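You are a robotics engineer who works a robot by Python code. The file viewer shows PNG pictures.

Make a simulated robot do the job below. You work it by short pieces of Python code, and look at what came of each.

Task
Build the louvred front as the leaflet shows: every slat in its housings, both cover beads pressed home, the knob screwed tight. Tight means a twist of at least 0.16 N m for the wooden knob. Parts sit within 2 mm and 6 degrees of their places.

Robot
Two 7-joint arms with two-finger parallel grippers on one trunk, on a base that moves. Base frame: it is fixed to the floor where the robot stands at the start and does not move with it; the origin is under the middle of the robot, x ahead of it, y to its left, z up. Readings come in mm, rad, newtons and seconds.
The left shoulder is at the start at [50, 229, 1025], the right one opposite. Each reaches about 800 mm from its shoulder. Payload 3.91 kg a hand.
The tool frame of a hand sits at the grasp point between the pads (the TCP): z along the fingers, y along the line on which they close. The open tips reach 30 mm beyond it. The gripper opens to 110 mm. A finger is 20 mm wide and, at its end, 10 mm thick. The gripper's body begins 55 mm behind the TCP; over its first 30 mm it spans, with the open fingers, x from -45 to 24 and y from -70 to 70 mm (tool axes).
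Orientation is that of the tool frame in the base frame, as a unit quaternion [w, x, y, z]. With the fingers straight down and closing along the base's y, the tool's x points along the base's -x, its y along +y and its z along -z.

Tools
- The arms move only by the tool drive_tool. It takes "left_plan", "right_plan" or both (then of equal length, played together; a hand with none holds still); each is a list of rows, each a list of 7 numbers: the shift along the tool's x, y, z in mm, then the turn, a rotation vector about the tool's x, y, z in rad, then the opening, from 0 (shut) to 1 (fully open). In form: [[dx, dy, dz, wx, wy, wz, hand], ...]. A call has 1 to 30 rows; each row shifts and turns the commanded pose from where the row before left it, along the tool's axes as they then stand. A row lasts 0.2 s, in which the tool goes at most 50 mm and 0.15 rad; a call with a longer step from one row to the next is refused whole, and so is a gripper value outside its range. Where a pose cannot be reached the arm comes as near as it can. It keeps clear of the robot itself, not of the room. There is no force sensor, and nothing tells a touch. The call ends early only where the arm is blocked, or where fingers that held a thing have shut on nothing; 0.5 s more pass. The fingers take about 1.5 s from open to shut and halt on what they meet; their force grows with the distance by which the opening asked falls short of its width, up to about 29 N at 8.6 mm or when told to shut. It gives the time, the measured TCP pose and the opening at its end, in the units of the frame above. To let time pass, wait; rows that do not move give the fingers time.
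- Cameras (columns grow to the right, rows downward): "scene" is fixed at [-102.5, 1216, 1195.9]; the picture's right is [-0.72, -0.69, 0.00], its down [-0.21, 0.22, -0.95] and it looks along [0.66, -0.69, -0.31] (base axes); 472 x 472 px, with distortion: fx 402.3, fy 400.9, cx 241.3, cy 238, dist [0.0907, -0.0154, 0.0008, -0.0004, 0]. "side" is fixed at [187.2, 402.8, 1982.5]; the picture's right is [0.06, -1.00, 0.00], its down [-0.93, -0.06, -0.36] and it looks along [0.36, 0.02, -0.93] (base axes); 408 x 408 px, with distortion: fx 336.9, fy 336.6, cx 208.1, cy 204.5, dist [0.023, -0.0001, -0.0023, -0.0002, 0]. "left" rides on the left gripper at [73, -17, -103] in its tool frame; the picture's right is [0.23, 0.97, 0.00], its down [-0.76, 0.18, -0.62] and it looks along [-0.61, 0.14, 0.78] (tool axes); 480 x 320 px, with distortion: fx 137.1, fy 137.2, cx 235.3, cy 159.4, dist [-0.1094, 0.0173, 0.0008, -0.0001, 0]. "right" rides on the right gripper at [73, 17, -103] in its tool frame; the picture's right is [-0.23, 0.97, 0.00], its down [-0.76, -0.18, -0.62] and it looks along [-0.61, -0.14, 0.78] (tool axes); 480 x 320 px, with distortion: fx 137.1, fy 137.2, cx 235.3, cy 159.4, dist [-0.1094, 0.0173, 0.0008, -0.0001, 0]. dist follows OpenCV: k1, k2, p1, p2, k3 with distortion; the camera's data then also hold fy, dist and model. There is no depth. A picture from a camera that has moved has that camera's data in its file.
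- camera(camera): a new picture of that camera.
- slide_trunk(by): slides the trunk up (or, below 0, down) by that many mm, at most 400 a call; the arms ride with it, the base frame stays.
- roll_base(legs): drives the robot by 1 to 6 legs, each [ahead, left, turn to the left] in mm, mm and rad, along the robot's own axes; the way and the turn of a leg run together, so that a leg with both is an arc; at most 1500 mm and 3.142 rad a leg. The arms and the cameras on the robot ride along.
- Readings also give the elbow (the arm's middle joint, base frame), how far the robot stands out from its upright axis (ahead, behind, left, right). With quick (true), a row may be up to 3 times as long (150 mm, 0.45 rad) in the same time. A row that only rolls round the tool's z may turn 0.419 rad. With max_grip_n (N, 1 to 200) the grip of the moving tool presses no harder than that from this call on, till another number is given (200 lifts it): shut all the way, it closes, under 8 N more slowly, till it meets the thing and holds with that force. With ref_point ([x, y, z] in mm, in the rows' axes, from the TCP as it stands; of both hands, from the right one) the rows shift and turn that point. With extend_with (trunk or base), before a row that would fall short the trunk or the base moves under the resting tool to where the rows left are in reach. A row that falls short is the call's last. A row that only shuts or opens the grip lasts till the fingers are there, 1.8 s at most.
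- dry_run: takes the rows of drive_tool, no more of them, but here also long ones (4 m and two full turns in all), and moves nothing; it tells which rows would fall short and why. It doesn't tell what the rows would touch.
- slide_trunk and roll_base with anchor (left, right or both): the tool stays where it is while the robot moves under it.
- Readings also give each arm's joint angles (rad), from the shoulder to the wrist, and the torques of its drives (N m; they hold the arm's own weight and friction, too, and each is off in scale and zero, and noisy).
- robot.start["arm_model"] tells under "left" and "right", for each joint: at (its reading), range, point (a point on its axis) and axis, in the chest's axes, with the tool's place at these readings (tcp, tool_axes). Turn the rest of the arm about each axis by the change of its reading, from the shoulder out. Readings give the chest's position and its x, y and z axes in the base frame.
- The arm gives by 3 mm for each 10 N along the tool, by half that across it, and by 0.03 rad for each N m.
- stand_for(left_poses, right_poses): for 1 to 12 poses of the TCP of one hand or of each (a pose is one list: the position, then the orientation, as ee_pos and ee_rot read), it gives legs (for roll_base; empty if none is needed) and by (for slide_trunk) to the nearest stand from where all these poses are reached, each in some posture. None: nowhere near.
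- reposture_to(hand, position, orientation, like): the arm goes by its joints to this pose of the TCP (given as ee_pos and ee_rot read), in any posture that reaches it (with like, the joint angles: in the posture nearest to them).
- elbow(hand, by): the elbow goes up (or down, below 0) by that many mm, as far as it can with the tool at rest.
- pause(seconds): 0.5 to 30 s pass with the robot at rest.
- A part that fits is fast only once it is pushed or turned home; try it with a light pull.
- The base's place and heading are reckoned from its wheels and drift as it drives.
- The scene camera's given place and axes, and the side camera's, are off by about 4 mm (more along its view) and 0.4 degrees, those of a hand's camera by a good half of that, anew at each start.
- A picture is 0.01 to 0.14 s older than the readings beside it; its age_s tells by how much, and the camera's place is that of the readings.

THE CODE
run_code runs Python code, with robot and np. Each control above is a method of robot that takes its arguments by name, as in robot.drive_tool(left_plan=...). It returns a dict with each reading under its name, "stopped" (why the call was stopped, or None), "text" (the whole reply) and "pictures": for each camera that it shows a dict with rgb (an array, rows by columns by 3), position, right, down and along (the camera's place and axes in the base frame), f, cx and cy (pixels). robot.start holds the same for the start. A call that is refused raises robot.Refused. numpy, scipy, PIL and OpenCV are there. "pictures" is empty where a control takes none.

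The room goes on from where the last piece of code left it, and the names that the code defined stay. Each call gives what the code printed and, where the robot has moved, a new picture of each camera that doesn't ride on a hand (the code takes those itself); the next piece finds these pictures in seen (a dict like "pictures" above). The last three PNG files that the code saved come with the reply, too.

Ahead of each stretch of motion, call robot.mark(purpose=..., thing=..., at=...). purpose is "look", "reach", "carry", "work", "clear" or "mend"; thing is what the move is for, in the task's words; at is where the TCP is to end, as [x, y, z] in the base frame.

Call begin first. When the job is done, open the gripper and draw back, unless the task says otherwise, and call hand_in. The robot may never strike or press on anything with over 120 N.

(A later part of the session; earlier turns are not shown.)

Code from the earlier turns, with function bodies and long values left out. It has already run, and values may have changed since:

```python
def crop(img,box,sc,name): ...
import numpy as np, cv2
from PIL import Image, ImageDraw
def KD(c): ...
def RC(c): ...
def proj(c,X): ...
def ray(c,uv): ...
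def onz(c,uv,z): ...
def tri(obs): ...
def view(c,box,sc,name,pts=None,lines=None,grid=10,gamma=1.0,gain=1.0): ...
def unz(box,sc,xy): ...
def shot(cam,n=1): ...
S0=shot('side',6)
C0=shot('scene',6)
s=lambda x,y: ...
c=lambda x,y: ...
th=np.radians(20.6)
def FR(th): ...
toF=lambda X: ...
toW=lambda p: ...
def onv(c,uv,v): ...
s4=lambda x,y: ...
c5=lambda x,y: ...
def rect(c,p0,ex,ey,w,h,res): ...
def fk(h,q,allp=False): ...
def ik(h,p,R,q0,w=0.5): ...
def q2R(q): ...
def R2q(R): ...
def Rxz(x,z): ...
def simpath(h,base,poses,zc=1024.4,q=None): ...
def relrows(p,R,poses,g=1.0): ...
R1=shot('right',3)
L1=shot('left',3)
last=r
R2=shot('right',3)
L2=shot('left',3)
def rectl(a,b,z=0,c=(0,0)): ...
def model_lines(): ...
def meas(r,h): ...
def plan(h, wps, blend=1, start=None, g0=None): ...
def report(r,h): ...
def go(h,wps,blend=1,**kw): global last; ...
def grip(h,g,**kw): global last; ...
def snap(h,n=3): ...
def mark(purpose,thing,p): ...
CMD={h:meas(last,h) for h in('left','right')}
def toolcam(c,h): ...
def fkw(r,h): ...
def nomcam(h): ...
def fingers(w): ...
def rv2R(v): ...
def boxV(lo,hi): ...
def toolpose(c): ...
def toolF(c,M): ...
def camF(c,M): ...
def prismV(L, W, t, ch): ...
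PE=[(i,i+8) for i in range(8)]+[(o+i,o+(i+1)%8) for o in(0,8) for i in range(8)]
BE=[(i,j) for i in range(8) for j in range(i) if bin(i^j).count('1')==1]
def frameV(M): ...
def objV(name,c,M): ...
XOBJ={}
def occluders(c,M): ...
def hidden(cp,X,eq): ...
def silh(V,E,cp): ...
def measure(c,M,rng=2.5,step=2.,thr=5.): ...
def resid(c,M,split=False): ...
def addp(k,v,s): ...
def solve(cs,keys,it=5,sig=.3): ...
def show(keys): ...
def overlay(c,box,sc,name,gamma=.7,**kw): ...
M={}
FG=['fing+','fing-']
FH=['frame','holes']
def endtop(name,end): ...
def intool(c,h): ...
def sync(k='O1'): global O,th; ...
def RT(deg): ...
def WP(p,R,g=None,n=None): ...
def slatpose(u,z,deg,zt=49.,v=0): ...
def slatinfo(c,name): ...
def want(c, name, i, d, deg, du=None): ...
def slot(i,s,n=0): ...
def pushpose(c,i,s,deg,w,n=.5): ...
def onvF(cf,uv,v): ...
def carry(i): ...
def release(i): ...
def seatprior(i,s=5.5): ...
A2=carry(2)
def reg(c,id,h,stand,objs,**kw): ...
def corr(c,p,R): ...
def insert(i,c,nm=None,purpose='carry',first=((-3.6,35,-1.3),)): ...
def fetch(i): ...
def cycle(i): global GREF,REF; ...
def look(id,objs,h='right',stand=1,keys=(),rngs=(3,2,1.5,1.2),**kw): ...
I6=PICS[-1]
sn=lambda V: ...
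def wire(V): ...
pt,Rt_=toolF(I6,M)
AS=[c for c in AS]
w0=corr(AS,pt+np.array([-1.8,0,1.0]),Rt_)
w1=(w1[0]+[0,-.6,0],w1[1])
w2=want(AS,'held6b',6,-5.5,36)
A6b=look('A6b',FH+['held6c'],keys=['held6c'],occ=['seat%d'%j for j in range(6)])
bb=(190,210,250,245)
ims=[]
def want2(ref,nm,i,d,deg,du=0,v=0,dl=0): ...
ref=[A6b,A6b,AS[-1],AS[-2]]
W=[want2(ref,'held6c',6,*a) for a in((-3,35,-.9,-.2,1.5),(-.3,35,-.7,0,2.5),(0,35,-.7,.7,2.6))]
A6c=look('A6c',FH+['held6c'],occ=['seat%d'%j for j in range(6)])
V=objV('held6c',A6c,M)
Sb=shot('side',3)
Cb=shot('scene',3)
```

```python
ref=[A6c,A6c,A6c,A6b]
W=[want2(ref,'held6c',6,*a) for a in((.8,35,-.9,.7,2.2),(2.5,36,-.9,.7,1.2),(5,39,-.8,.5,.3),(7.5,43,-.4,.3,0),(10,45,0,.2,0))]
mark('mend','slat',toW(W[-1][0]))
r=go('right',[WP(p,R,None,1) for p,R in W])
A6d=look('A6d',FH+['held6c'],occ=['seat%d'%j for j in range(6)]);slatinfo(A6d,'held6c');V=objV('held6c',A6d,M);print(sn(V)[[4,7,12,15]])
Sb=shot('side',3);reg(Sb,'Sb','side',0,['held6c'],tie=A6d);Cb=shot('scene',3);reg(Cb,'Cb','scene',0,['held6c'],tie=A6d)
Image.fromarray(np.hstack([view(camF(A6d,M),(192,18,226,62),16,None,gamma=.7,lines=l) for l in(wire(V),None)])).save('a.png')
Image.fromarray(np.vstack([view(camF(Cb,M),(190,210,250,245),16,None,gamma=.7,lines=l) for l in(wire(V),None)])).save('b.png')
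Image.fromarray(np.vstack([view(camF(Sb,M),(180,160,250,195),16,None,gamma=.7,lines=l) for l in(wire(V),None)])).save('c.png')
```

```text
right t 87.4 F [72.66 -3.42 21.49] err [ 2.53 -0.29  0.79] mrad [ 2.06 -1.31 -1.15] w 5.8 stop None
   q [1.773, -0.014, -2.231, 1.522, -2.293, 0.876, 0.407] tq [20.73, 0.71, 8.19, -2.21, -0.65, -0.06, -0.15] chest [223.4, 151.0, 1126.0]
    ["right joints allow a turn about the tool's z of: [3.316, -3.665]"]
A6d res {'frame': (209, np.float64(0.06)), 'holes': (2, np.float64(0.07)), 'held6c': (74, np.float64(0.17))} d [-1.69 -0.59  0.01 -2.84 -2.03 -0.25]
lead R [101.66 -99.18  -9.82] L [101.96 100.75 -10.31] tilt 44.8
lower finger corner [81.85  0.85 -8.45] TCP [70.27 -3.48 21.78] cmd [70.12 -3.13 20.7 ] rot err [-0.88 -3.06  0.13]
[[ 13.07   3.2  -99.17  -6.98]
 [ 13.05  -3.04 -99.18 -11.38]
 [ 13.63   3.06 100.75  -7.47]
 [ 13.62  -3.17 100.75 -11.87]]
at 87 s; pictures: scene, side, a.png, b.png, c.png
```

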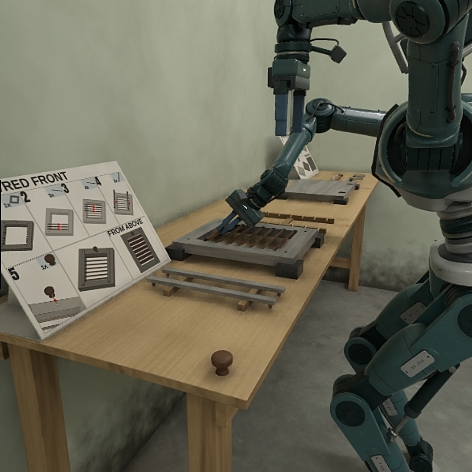

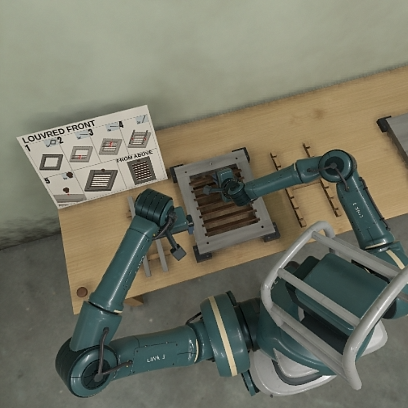

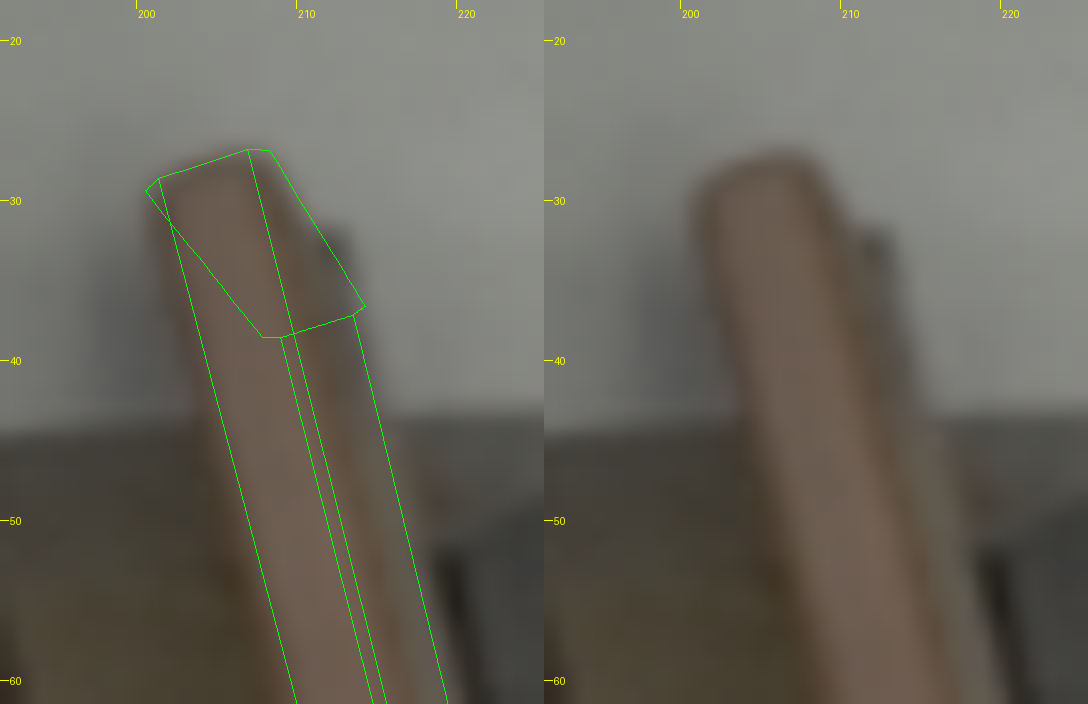

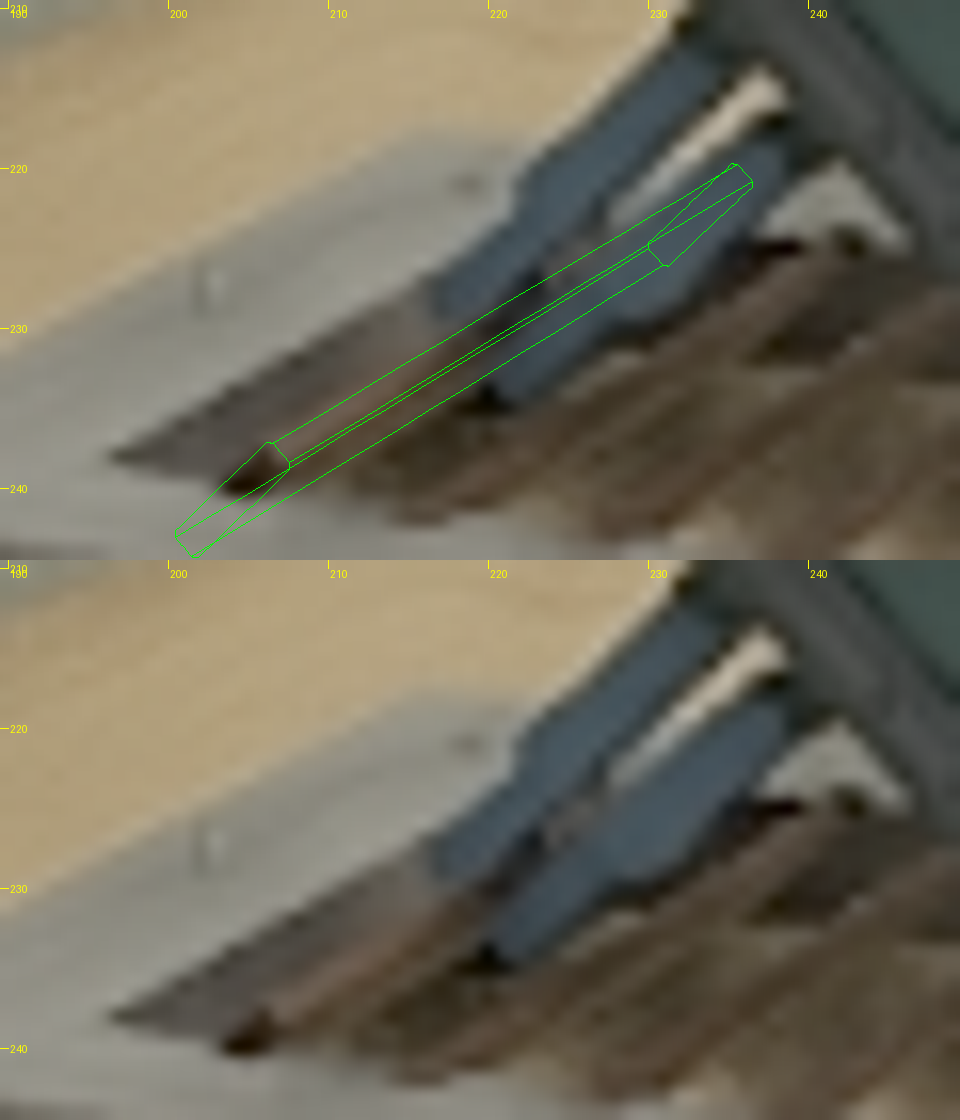

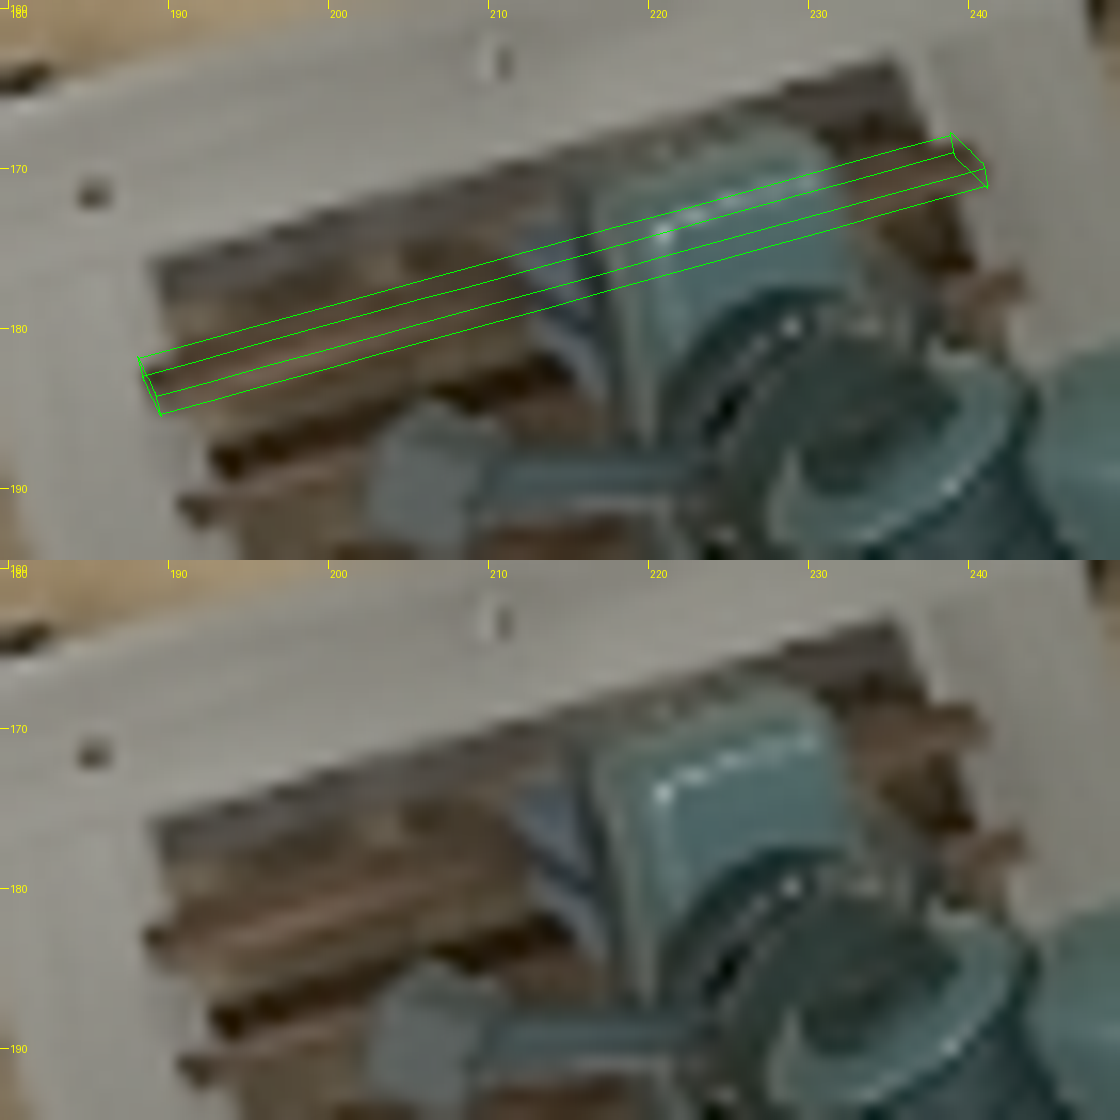

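```python
D6=release(6)
Rp=Rxz([0,1,1],[.25,.78,-.57])
bnow=toF(np.array(last['chest position']));print(bnow)
q=simpath('right',bnow[:2],[('up',(50,-25,70),RT(43)),('park',(-110,-200,75),Rp)],zc=1120,q=np.array(last['right_joint angles']))
p,R=CMD['right']
print(robot.dry_run(right_plan=relrows(p,R,[(toW((50,-25,70)),FR(th)@RT(43)),(toW((-110,-200,75)),FR(th)@Rp)],.15))['text'])
RB=Rxz([-1,0,0],[0,0,-1]);base2=(bnow[0]+50,bnow[1]-50)
off=np.array([base2[0],base2[1],bnow[2]])
ql,e=ik('left',np.array([-60,267,110])-off,RB,np.array([1.8,.9,-2.1,1.8,-1.5,1.2,-2.2]));print(ql,e)
q0=np.array(last['left_joint angles'])
for t in np.linspace(0,1,9):
    p,R,pts=fk('left',q0+(ql-q0)*t,True);print(p+off,R[:,2],pts[3]+off)
simpath('left',base2,[('b1',(-32,267,-10),RB),('p1',(0,-100,25),RB),('far',(143,-100,40),RB),('near',(-143,-100,40),RB),('b2',(-32,327,-10),RB),('p2',(0,101,25),RB),('far',(143,100,40),RB),('near',(-143,100,40),RB),('knob',(-172,553,-10),Rxz([0,-1,0],[0,0,-1])),('stud',(149,0,40),Rxz([0,-1,0],[0,0,-1]))],zc=1120,q=ql)
```

```text
right t 87.9 F [72.54 -3.17 21.59] err [ 2.41 -0.04  0.89] mrad [-1.07 -0.39 -1.16] w 13.0 stop None
   q [1.773, -0.014, -2.231, 1.52, -2.292, 0.876, 0.405] tq [20.67, 1.29, 7.75, -1.98, -0.63, 0.1, -0.04] chest [223.3, 151.2, 1126.0]
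    ["right joints allow a turn about the tool's z of: [3.316, -3.665]"]
D6 res {'frame': (221, np.float64(0.07)), 'holes': (2, np.float64(0.23)), 'seat6': (73, np.float64(0.11))} d [-1.68 -0.31 -0.22 -3.01 -1.13 -0.29]
seat6 [-0.0068 -0.3828  8.437  -0.0044 -0.0011  0.0012] +- [1.    0.204 1.615 0.004 0.006 0.002]
[-482.23  -62.19  279.09]
   up [ 1.92 -0.01 -2.18  1.63 -2.08  1.05  0.34] 0.0 elbow [-136.83 -270.84  372.41]
   park [ 1.72  1.26 -2.11  2.26 -1.2   0.34 -0.91] 0.0 elbow [-319.42 -580.53  285.55]
every row is in reach
[ 2.02  1.41 -1.99  2.03 -1.5   1.56 -2.54] 0.0010173150872384857
[-121.43  164.89  331.87] [ 0.  0. -1.] [-353.9   351.27  480.9 ]
[-123.95  230.81  321.04] [ 0.06 -0.04 -1.  ] [-397.89  374.29  452.17]
[-130.08  280.3   293.89] [ 0.1  -0.1  -0.99] [-426.26  393.76  412.72]
[-131.18  308.13  254.76] [ 0.11 -0.16 -0.98] [-436.68  409.01  369.4 ]
[-123.57  314.36  211.82] [ 0.1  -0.22 -0.97] [-429.67  419.65  329.44]
[-108.75  304.05  172.8 ] [ 0.08 -0.24 -0.97] [-408.48  425.69  299.24]
[-90.95 285.94 142.14] [ 0.04 -0.22 -0.97] [-378.5  427.4  283.4]
[-74.04 270.39 121.14] [ 0.01 -0.14 -0.99] [-346.36  425.34  284.02]
[-60. 267. 110.] [-0.  0. -1.] [-318.8   420.15  300.56]
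   b1 [ 1.76  1.27 -2.12  1.87 -1.63  1.2  -2.54] 0.0 elbow [-274.28  407.9   289.01]
   p1 [ 1.67  0.25 -1.9   1.65 -1.49  1.27 -1.78] 0.0 elbow [-78.4 176.5 303.4]
   far [ 1.59  0.02 -1.83  0.87 -1.38  1.39 -2.32] 0.0 elbow [-71.85 104.22 280.63]
   near [ 1.73  0.26 -1.88  2.15 -1.58  1.26 -1.28] 0.0 elbow [-81.07 179.59 321.61]
   b2 [ 1.81  1.35 -2.16  1.76 -1.59  1.21 -2.75] 0.0 elbow [-298.55  415.84  287.24]
   p2 [ 1.78  0.83 -2.05  1.9  -1.53  1.22 -2.11] 0.0 elbow [-162.25  332.76  316.9 ]
   far [ 1.68  0.52 -1.95  1.19 -1.35  1.31 -2.52] 0.0 elbow [-104.7   254.25  302.72]
   near [ 1.85  1.06 -2.09  2.45 -1.7   1.29 -1.77] 0.0 elbow [-218.62  378.35  314.95]
   knob [ 1.91  1.81 -2.12  1.39 -1.61  1.34 -1.97] 0.0 elbow [-433.46  421.84  249.69]
   stud [ 1.66  0.28 -1.92  1.06 -1.33  1.33 -0.83] 0.0 elbow [-79.42 183.49 297.45]
at 88 s; pictures: scene, side, b.png, c.png
```

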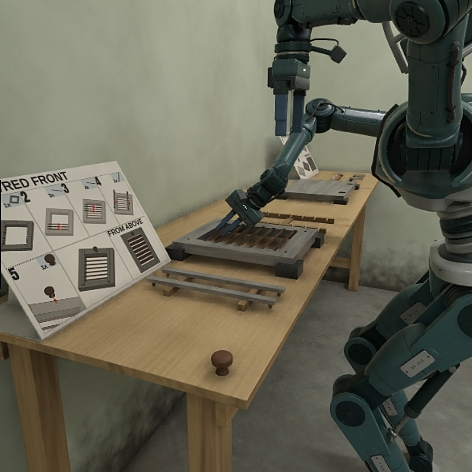

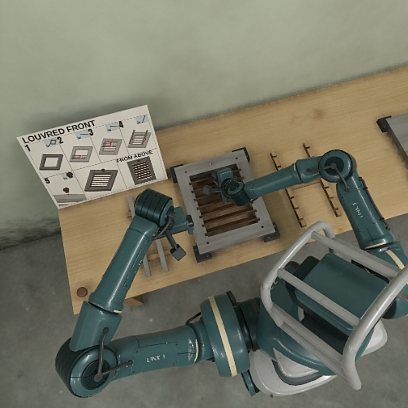

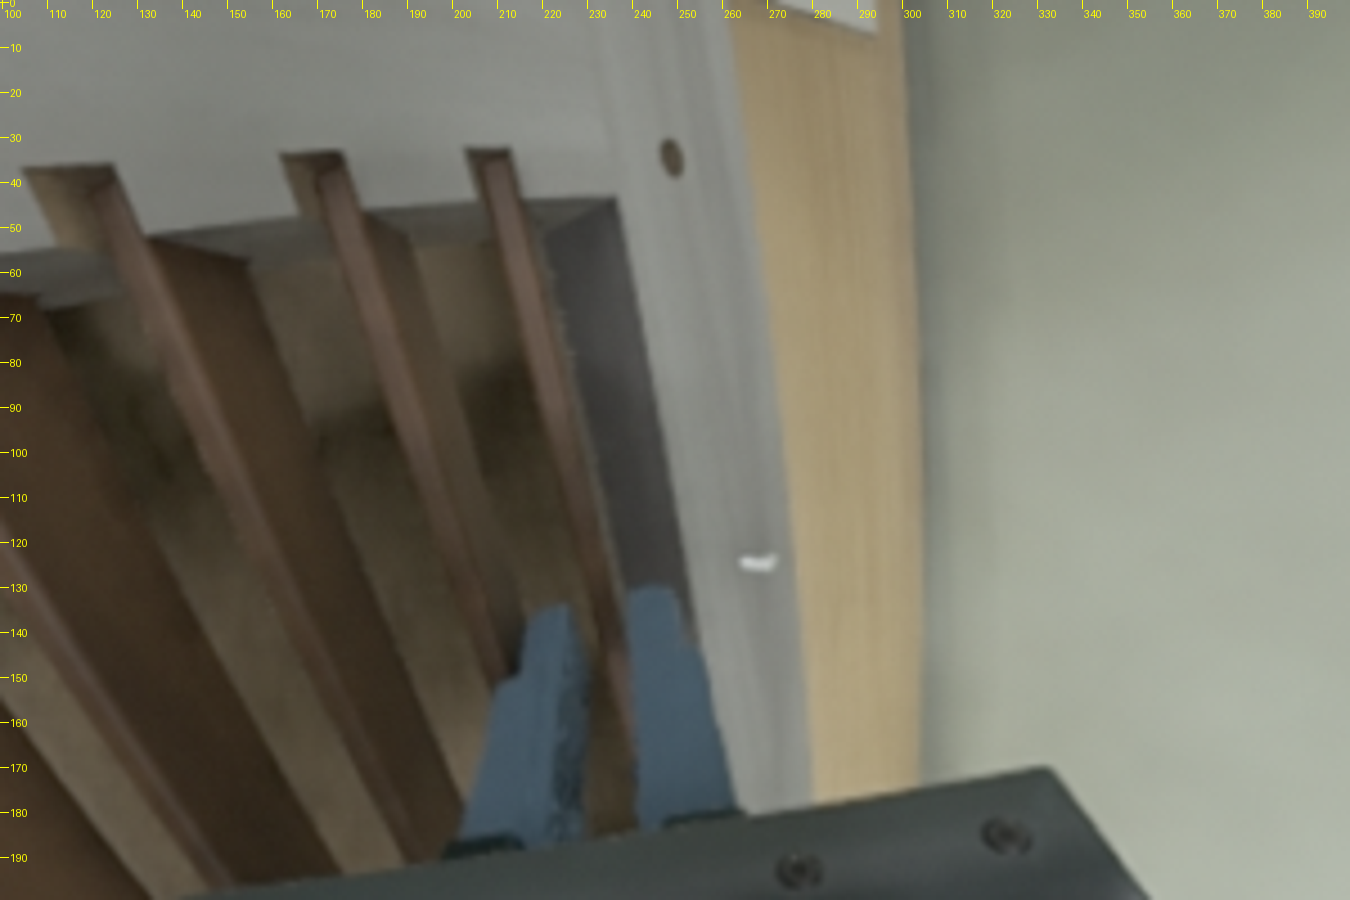

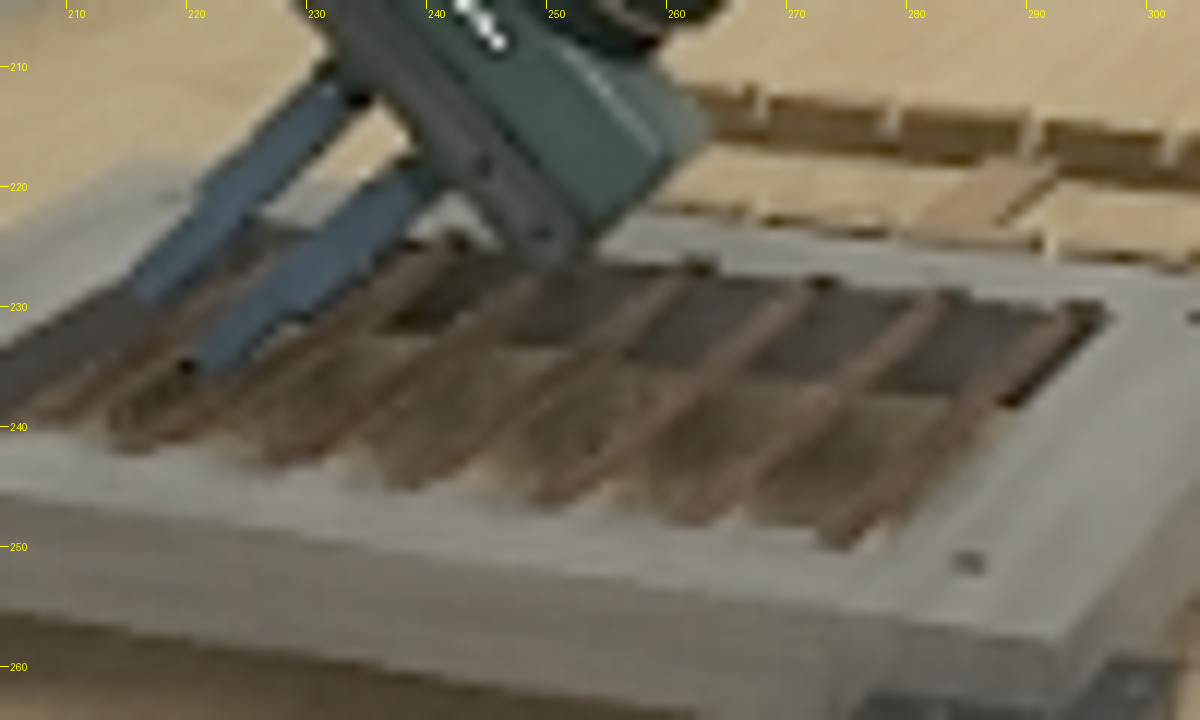

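```python
p0=toF(CMD['right'][0]);Rc=FR(th).T@CMD['right'][1]
mark('clear','slat',toW((-85,-195,70)))
r=go('right',[WP(p0+[-11,0,12],Rc,.115,1),WP((45,-25,68),RT(43),.15,2),WP((-85,-195,70),Rp,.2,None)])
SE=['seat%d'%j for j in range(7)]
K1=look('K1',FH+SE,keys=SE);KL1=look('KL1',FH,h='left',occ=SE)
mark('reach','cover bead',CMD['left'][0]+FR(th)@[50,-50,0])
r=robot.roll_base(legs=[[50,-50,0]]);last=r;print(r['text'])
addp('O2',M['O1'],[5,5,1.5,.015])
for h in CMD: CMD[h]=meas(r,h)
K2=look('K2',FH+SE,stand=2,keys=['O2']);KL2=look('KL2',FH,h='left',stand=2,occ=SE)
for h,cc in(('right',K2),('left',KL2)): CMD[h]=toolpose(cc);cc['cmd']=CMD[h]
show(['O2']+SE)
overlay(K2,(100,0,400,200),4.5,'a.png');view(KL2,(100,10,400,190),4.5,'b.png',gamma=.7)
```

```text
right t 91.1 F [ -85.37 -195.38   70.49] err [-0.37 -0.38  0.49] mrad [ 1.38 -1.14  1.27] w 23.0 stop None
   q [1.735, 1.19, -2.124, 2.178, -1.087, 0.328, -1.007] tq [11.79, -0.33, 8.73, 1.18, 0.37, -0.36, -0.16] chest [223.4, 151.1, 1125.6]
    ["right joints allow a turn about the tool's z of: [4.712, -2.094]"]
K1 res {'frame': (420, np.float64(0.05)), 'holes': (8, np.float64(0.33)), 'seat0': (66, np.float64(0.05)), 'seat1': (69, np.float64(0.09)), 'seat2': (70, np.float64(0.04)), 'seat3': (64, np.float64(0.06)), 'seat4': (63, np.float64(0.09)), 'seat5': (52, np.float64(0.15)), 'seat6': (62, np.float64(0.12))} d [-0.97 -1.73 -0.15  2.65 -0.8  -2.52]
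KL1 res {'frame': (189, np.float64(0.11)), 'holes': (6, np.float64(0.2))} d [-1.02  0.42  0.37 -0.69  0.71  0.51]
time: 92.7
left_ee_pos: [476.6, 494.6, 1178.0]
left_ee_rot: [0.0, -0.182, 0.983, 0.0]
left_width: 109.9
left_joint angles: [-0.059, 2.248, 0.607, 2.016, -0.742, 1.658, -2.419]
left_joint torques: [6.05, 5.6, 3.99, -3.57, 0.02, 0.0, -0.03]
left_elbow: [193.7, 585.0, 1325.8]
right_ee_pos: [703.5, 137.3, 917.0]
right_ee_rot: [-0.296, 0.538, 0.705, 0.355]
right_width: 23.0
right_joint angles: [1.735, 1.19, -2.124, 2.178, -1.087, 0.328, -1.007]
right_joint torques: [11.58, -0.43, 8.78, 1.08, 0.35, -0.38, -0.15]
right_elbow: [637.6, -287.9, 1134.3]
trunk travel left (down, up): [-345.0, 158.0]
robot x, y, heading: [285.5, 121.8, 0.365]
stands out: [437.0, 295.0, 538.0, 579.0]
chest position: [283.7, 124.5, 1123.6]
chest axes: [[0.934, 0.3573, 0.0001], [-0.3573, 0.934, -0.0001], [-0.0002, 0.0001, 1.0]]
K2 res {'frame': (404, np.float64(0.06)), 'holes': (8, np.float64(0.16)), 'seat0': (54, np.float64(0.07)), 'seat1': (60, np.float64(0.09)), 'seat2': (58, np.float64(0.04)), 'seat3': (52, np.float64(0.1)), 'seat4': (57, np.float64(0.09)), 'seat5': (46, np.float64(0.38)), 'seat6': (50, np.float64(0.18))} d [ 0.02 -0.11  0.2   4.09 -0.74 -0.1 ]
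KL2 res {'frame': (229, np.float64(0.08)), 'holes': (6, np.float64(0.1))} d [-0.75  1.85  1.04  2.55 -0.12  1.46]
O2 [651.8249 380.4002 846.3548   0.356 ] +- [1.125 0.907 0.791 0.003]
seat0 [-0.     -0.6692  4.645  -0.0016  0.0005 -0.0001] +- [1.    0.248 0.347 0.005 0.004 0.002]
seat1 [-0.0002 -0.7509  5.0574  0.0023  0.002  -0.0002] +- [1.    0.247 0.465 0.005 0.004 0.002]
seat2 [-0.     -0.6809  4.7163 -0.0012 -0.0008  0.0001] +- [1.    0.245 0.602 0.005 0.005 0.002]
seat3 [-0.0001 -0.6836  4.5274 -0.0013 -0.0026  0.0007] +- [1.    0.242 0.857 0.005 0.005 0.002]
seat4 [-0.0014 -0.6494  6.2592 -0.0007 -0.0029  0.0013] +- [1.    0.233 1.32  0.005 0.006 0.002]
seat5 [ 0.0134 -0.2893 11.3887 -0.0011  0.0021 -0.0022] +- [1.    0.209 2.117 0.005 0.006 0.002]
seat6 [-0.0013 -0.3673  7.3501  0.0041  0.0001 -0.0004] +- [1.    0.157 2.931 0.005 0.006 0.002]
at 93 s; pictures: scene, side, a.png, b.png
```

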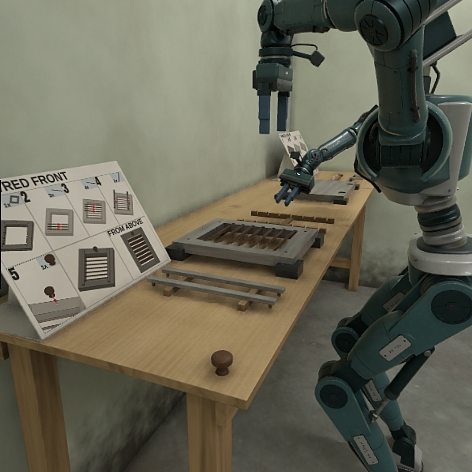

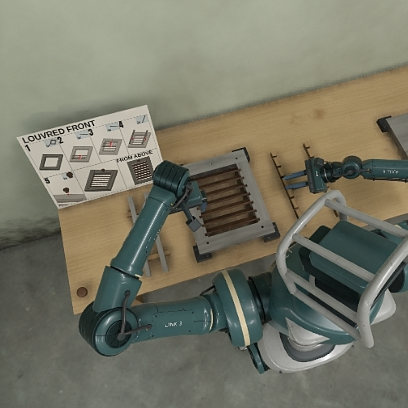

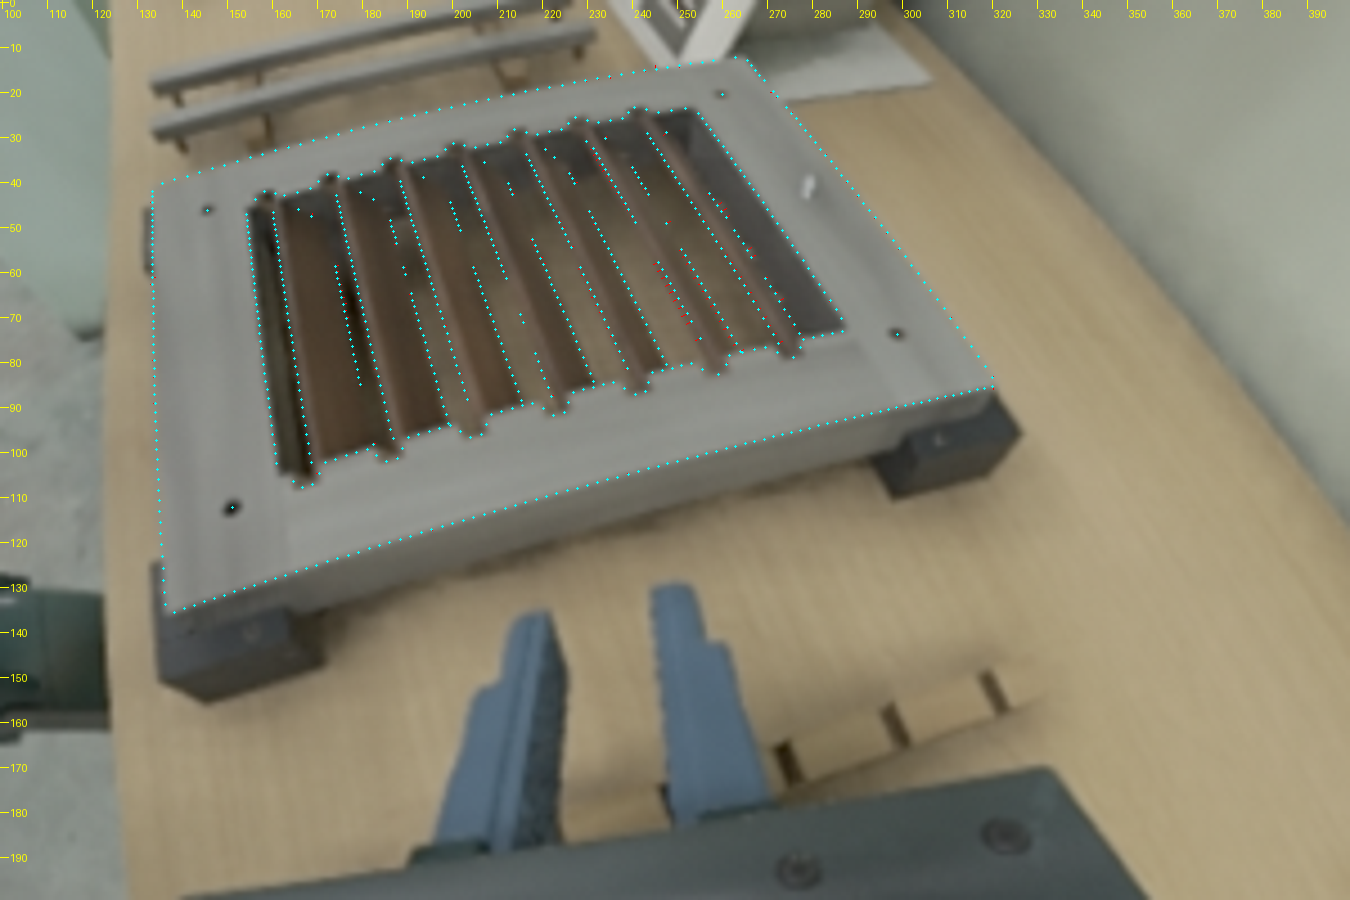

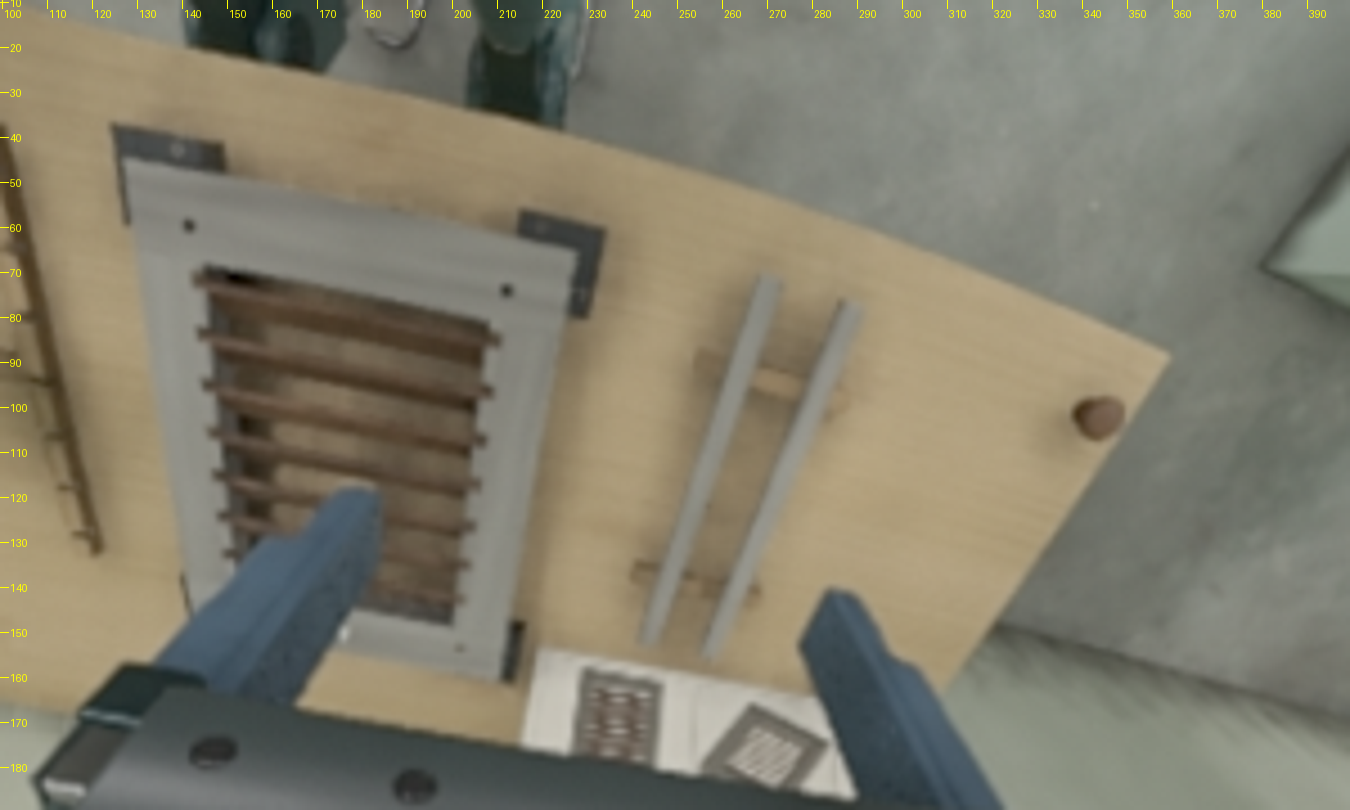

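```python
S2=shot('side',3);C2=shot('scene',3)
for i in range(7): addp('seat%d'%i,[0,-.7,5,0,0,0],[1,.25,4,.005,.03,.002])
reg(C2,'C2','scene',0,SE);KL1['objs']=FH+SE;KL2['objs']=FH+SE;KL1['occ']=KL2['occ']=[]
for k in range(3):
    for cc in(K1,K2,KL1,KL2): measure(cc,M,1.0)
    solve([K1,K2,KL1,KL2],SE+['O2'],3)
for k in SE: print(k,'s R,L',(M[k][2]+100*M[k][4]).round(1),(M[k][2]-100*M[k][4]).round(1))
# beads
def beadpose(name,c,M):
    e=M[name]
    if name.startswith('bead'): return e[:3],rv2R(e[3:])@RB
    p,R=toolF(c.get('tie',c),M); return p+R@e[:3],R@rv2R(e[3:])
def beadV(name,c,M):
    L,W,T=M['bdim'];p,R=beadpose(name,c,M);return boxV((-L/2,-W/2,0),(L/2,W/2,T))@R.T+p
def dowV(name,c,M):
    s=1 if name[4]=='+' else -1;p,R=beadpose(name[5:],c,M);dy,dl,dr=M['dow'];T=M['bdim'][2];a=np.arange(8)*np.pi/4
    return np.array([[s*M['hole'][0]+dr*1.03*np.cos(t),dy*DS.get(name[5:],1)+dr*1.03*np.sin(t),z] for z in(T,T+dl) for t in a])@R.T+p
DS={}
XOBJ.update(bead=beadV,bhel=beadV,dowl=dowV)
addp('bdim',[310,17,9],[3,2,2]);addp('dow',[0,11,3.5],[1.5,2,1])
addp('bead0',[-35,265,-24,0,0,0],[4,4,3,.002,.002,.02]);addp('bead1',[-35,325,-24,0,0,0],[4,4,3,.002,.002,.02])
BD=['bead0','bead1'];BP=[S0,C0,R1,R2,L1,L2,KL1,KL2,K1,K2]
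for cc in BP: cc['objs']=[o for o in cc['objs'] if o not in BD]+BD
for rng in(2,1.5,1.2,1.2):
    for cc in BP: measure(cc,M,rng)
    solve(BP,BD+['bdim','O2'],3)
show(BD+['bdim','O2'])
DW=['dowl%s%s'%(s,b) for s in'+-' for b in BD]
def wires(c,names):
    L=[]
    for n in names:
        V=objV(n,c,M);L+=[V[[i,j]] for i,j in (BE if len(V)==8 else PE[8:]+silh(V,PE[:8],camF(c,M)['position']))]
    return L
view(camF(C0,M),(140,260,290,315),10,'a.png',gamma=.7,lines=wires(C0,BD+DW))
view(camF(K1,M),(130,0,290,60),9,'b.png',gamma=.7,lines=wires(K1,BD+DW))
Image.fromarray(np.hstack([view(C0,b,22,None,gamma=.7) for b in((143,262,175,292),(258,282,290,312))])).save('c.png')
```

```text
seat0 s R,L 4.9 4.5
seat1 s R,L 5.1 4.3
seat2 s R,L 5.2 4.8
seat3 s R,L 4.9 5.5
seat4 s R,L 3.7 7.1
seat5 s R,L 3.9 6.9
seat6 s R,L 14.5 6.5
bead0 [-35.9152 265.7052 -22.7669  -0.0002  -0.0001   0.0005] +- [0.255 0.139 0.158 0.002 0.001 0.001]
bead1 [-36.0158 326.3519 -22.7148   0.0001   0.0003   0.0002] +- [0.266 0.153 0.165 0.002 0.001 0.001]
bdim [308.48  13.93  10.31] +- [0.401 0.194 0.192]
O2 [652.8751 379.3004 846.6598   0.3548] +- [0.716 0.704 0.614 0.002]
at 93 s; pictures: a.png, b.png, c.png
```

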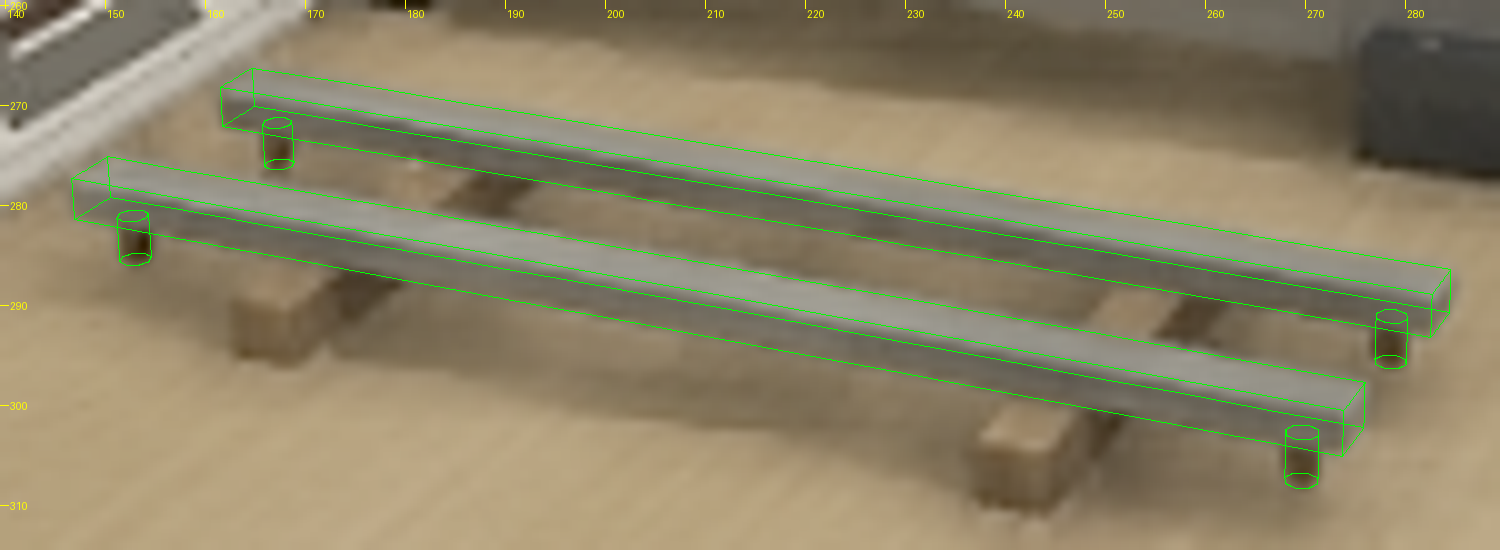

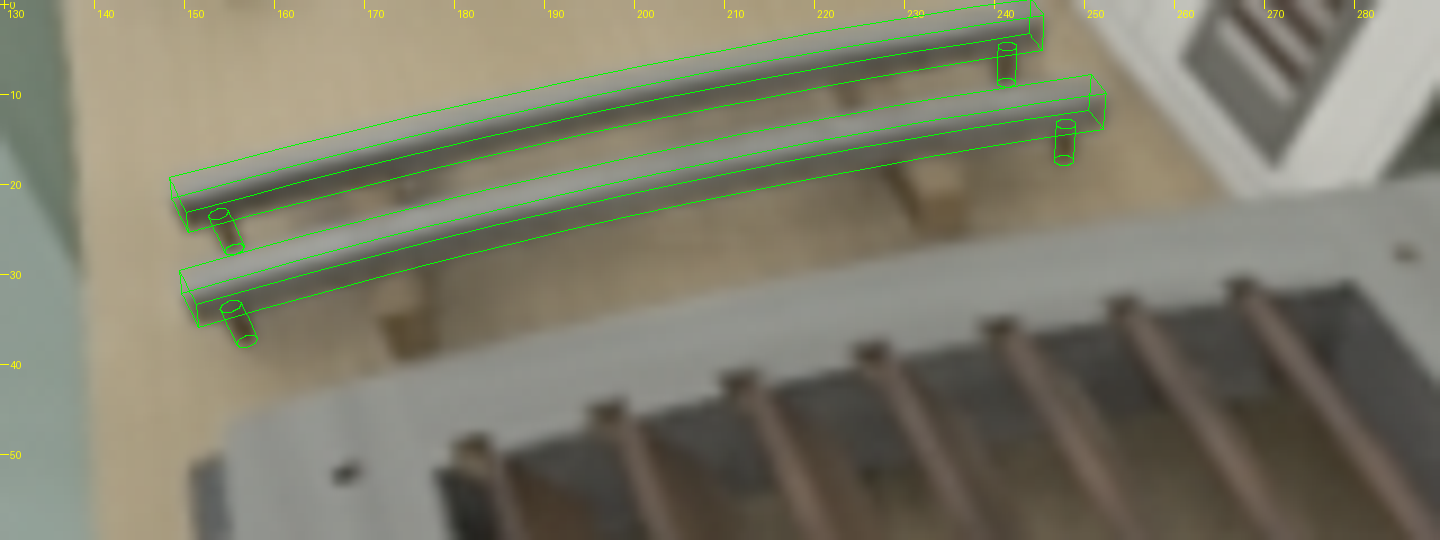

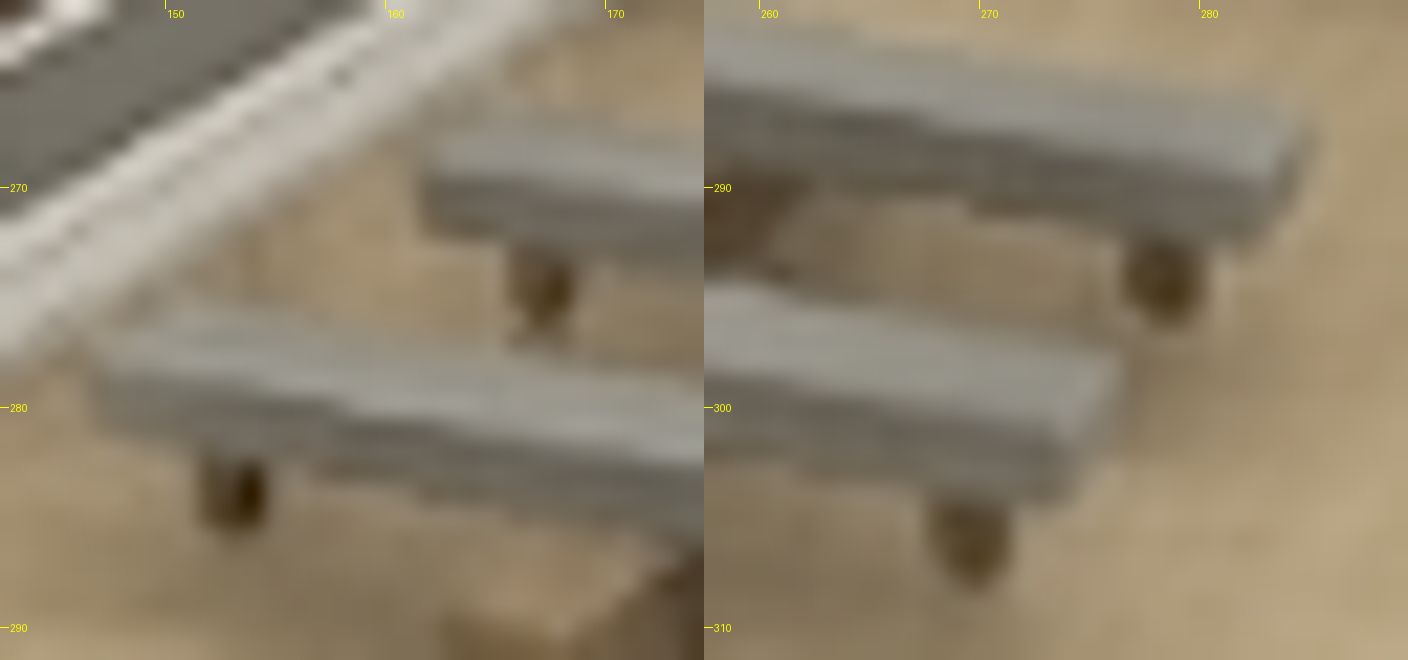

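```python
for i in range(7): addp('seat%d'%i,[0,-.7,5,0,0,0],[1,.25,1,.005,.005,.002])
def wiretop(c): return [objV(k,c,M)[[j,j+8]] for k in SE for j in(0,3,4)]
a=view(camF(KL2,M),(135,60,220,160),8,None,gamma=.7,lines=wiretop(KL2));reg(S2,'S2','side',0,[]);b=view(camF(S2,M),(185,145,270,245),8,None,gamma=.7,lines=wiretop(S2))
Image.fromarray(np.hstack([a,b])).save('b.png')
view(C2,(185,210,305,260),12,'c.png',gamma=.7)
sync('O2')
p=toW((-60,266,110));mark('reach','cover bead',p)
r=robot.reposture_to(hand='left',position=[float(x) for x in p],orientation=[float(x) for x in R2q(FR(th)@RB)],like=[float(x) for x in ql]);last=r
CMD['left']=(p,FR(th)@RB);report(r,'left')
B0=look('B0',FH+BD+FG,h='left',stand=2,occ=SE,keys=BD+['bdim'])
overlay(B0,(0,0,400,200),3.6,'a.png')
```

```text
left t 97.1 F [-58.92 265.5  109.84] err [ 1.08 -0.5  -0.16] mrad [-5.91  1.06  1.18] w 109.9 stop None
   q [1.267, 1.389, -1.157, 2.016, -1.566, 1.696, -2.538] tq [7.68, 2.34, 5.74, 0.08, 0.02, 0.09, -0.06] chest [286.7, 123.7, 1123.5]
B0 res {'frame': (145, np.float64(0.06)), 'holes': (4, np.float64(0.36)), 'bead0': (136, np.float64(0.07)), 'bead1': (133, np.float64(0.05)), 'fing+': (37, np.float64(0.07)), 'fing-': (41, np.float64(0.09))} d [-0.85  1.7   0.19 -0.32 -0.94  3.31]
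at 97 s; pictures: scene, side, b.png, c.png, a.png
```

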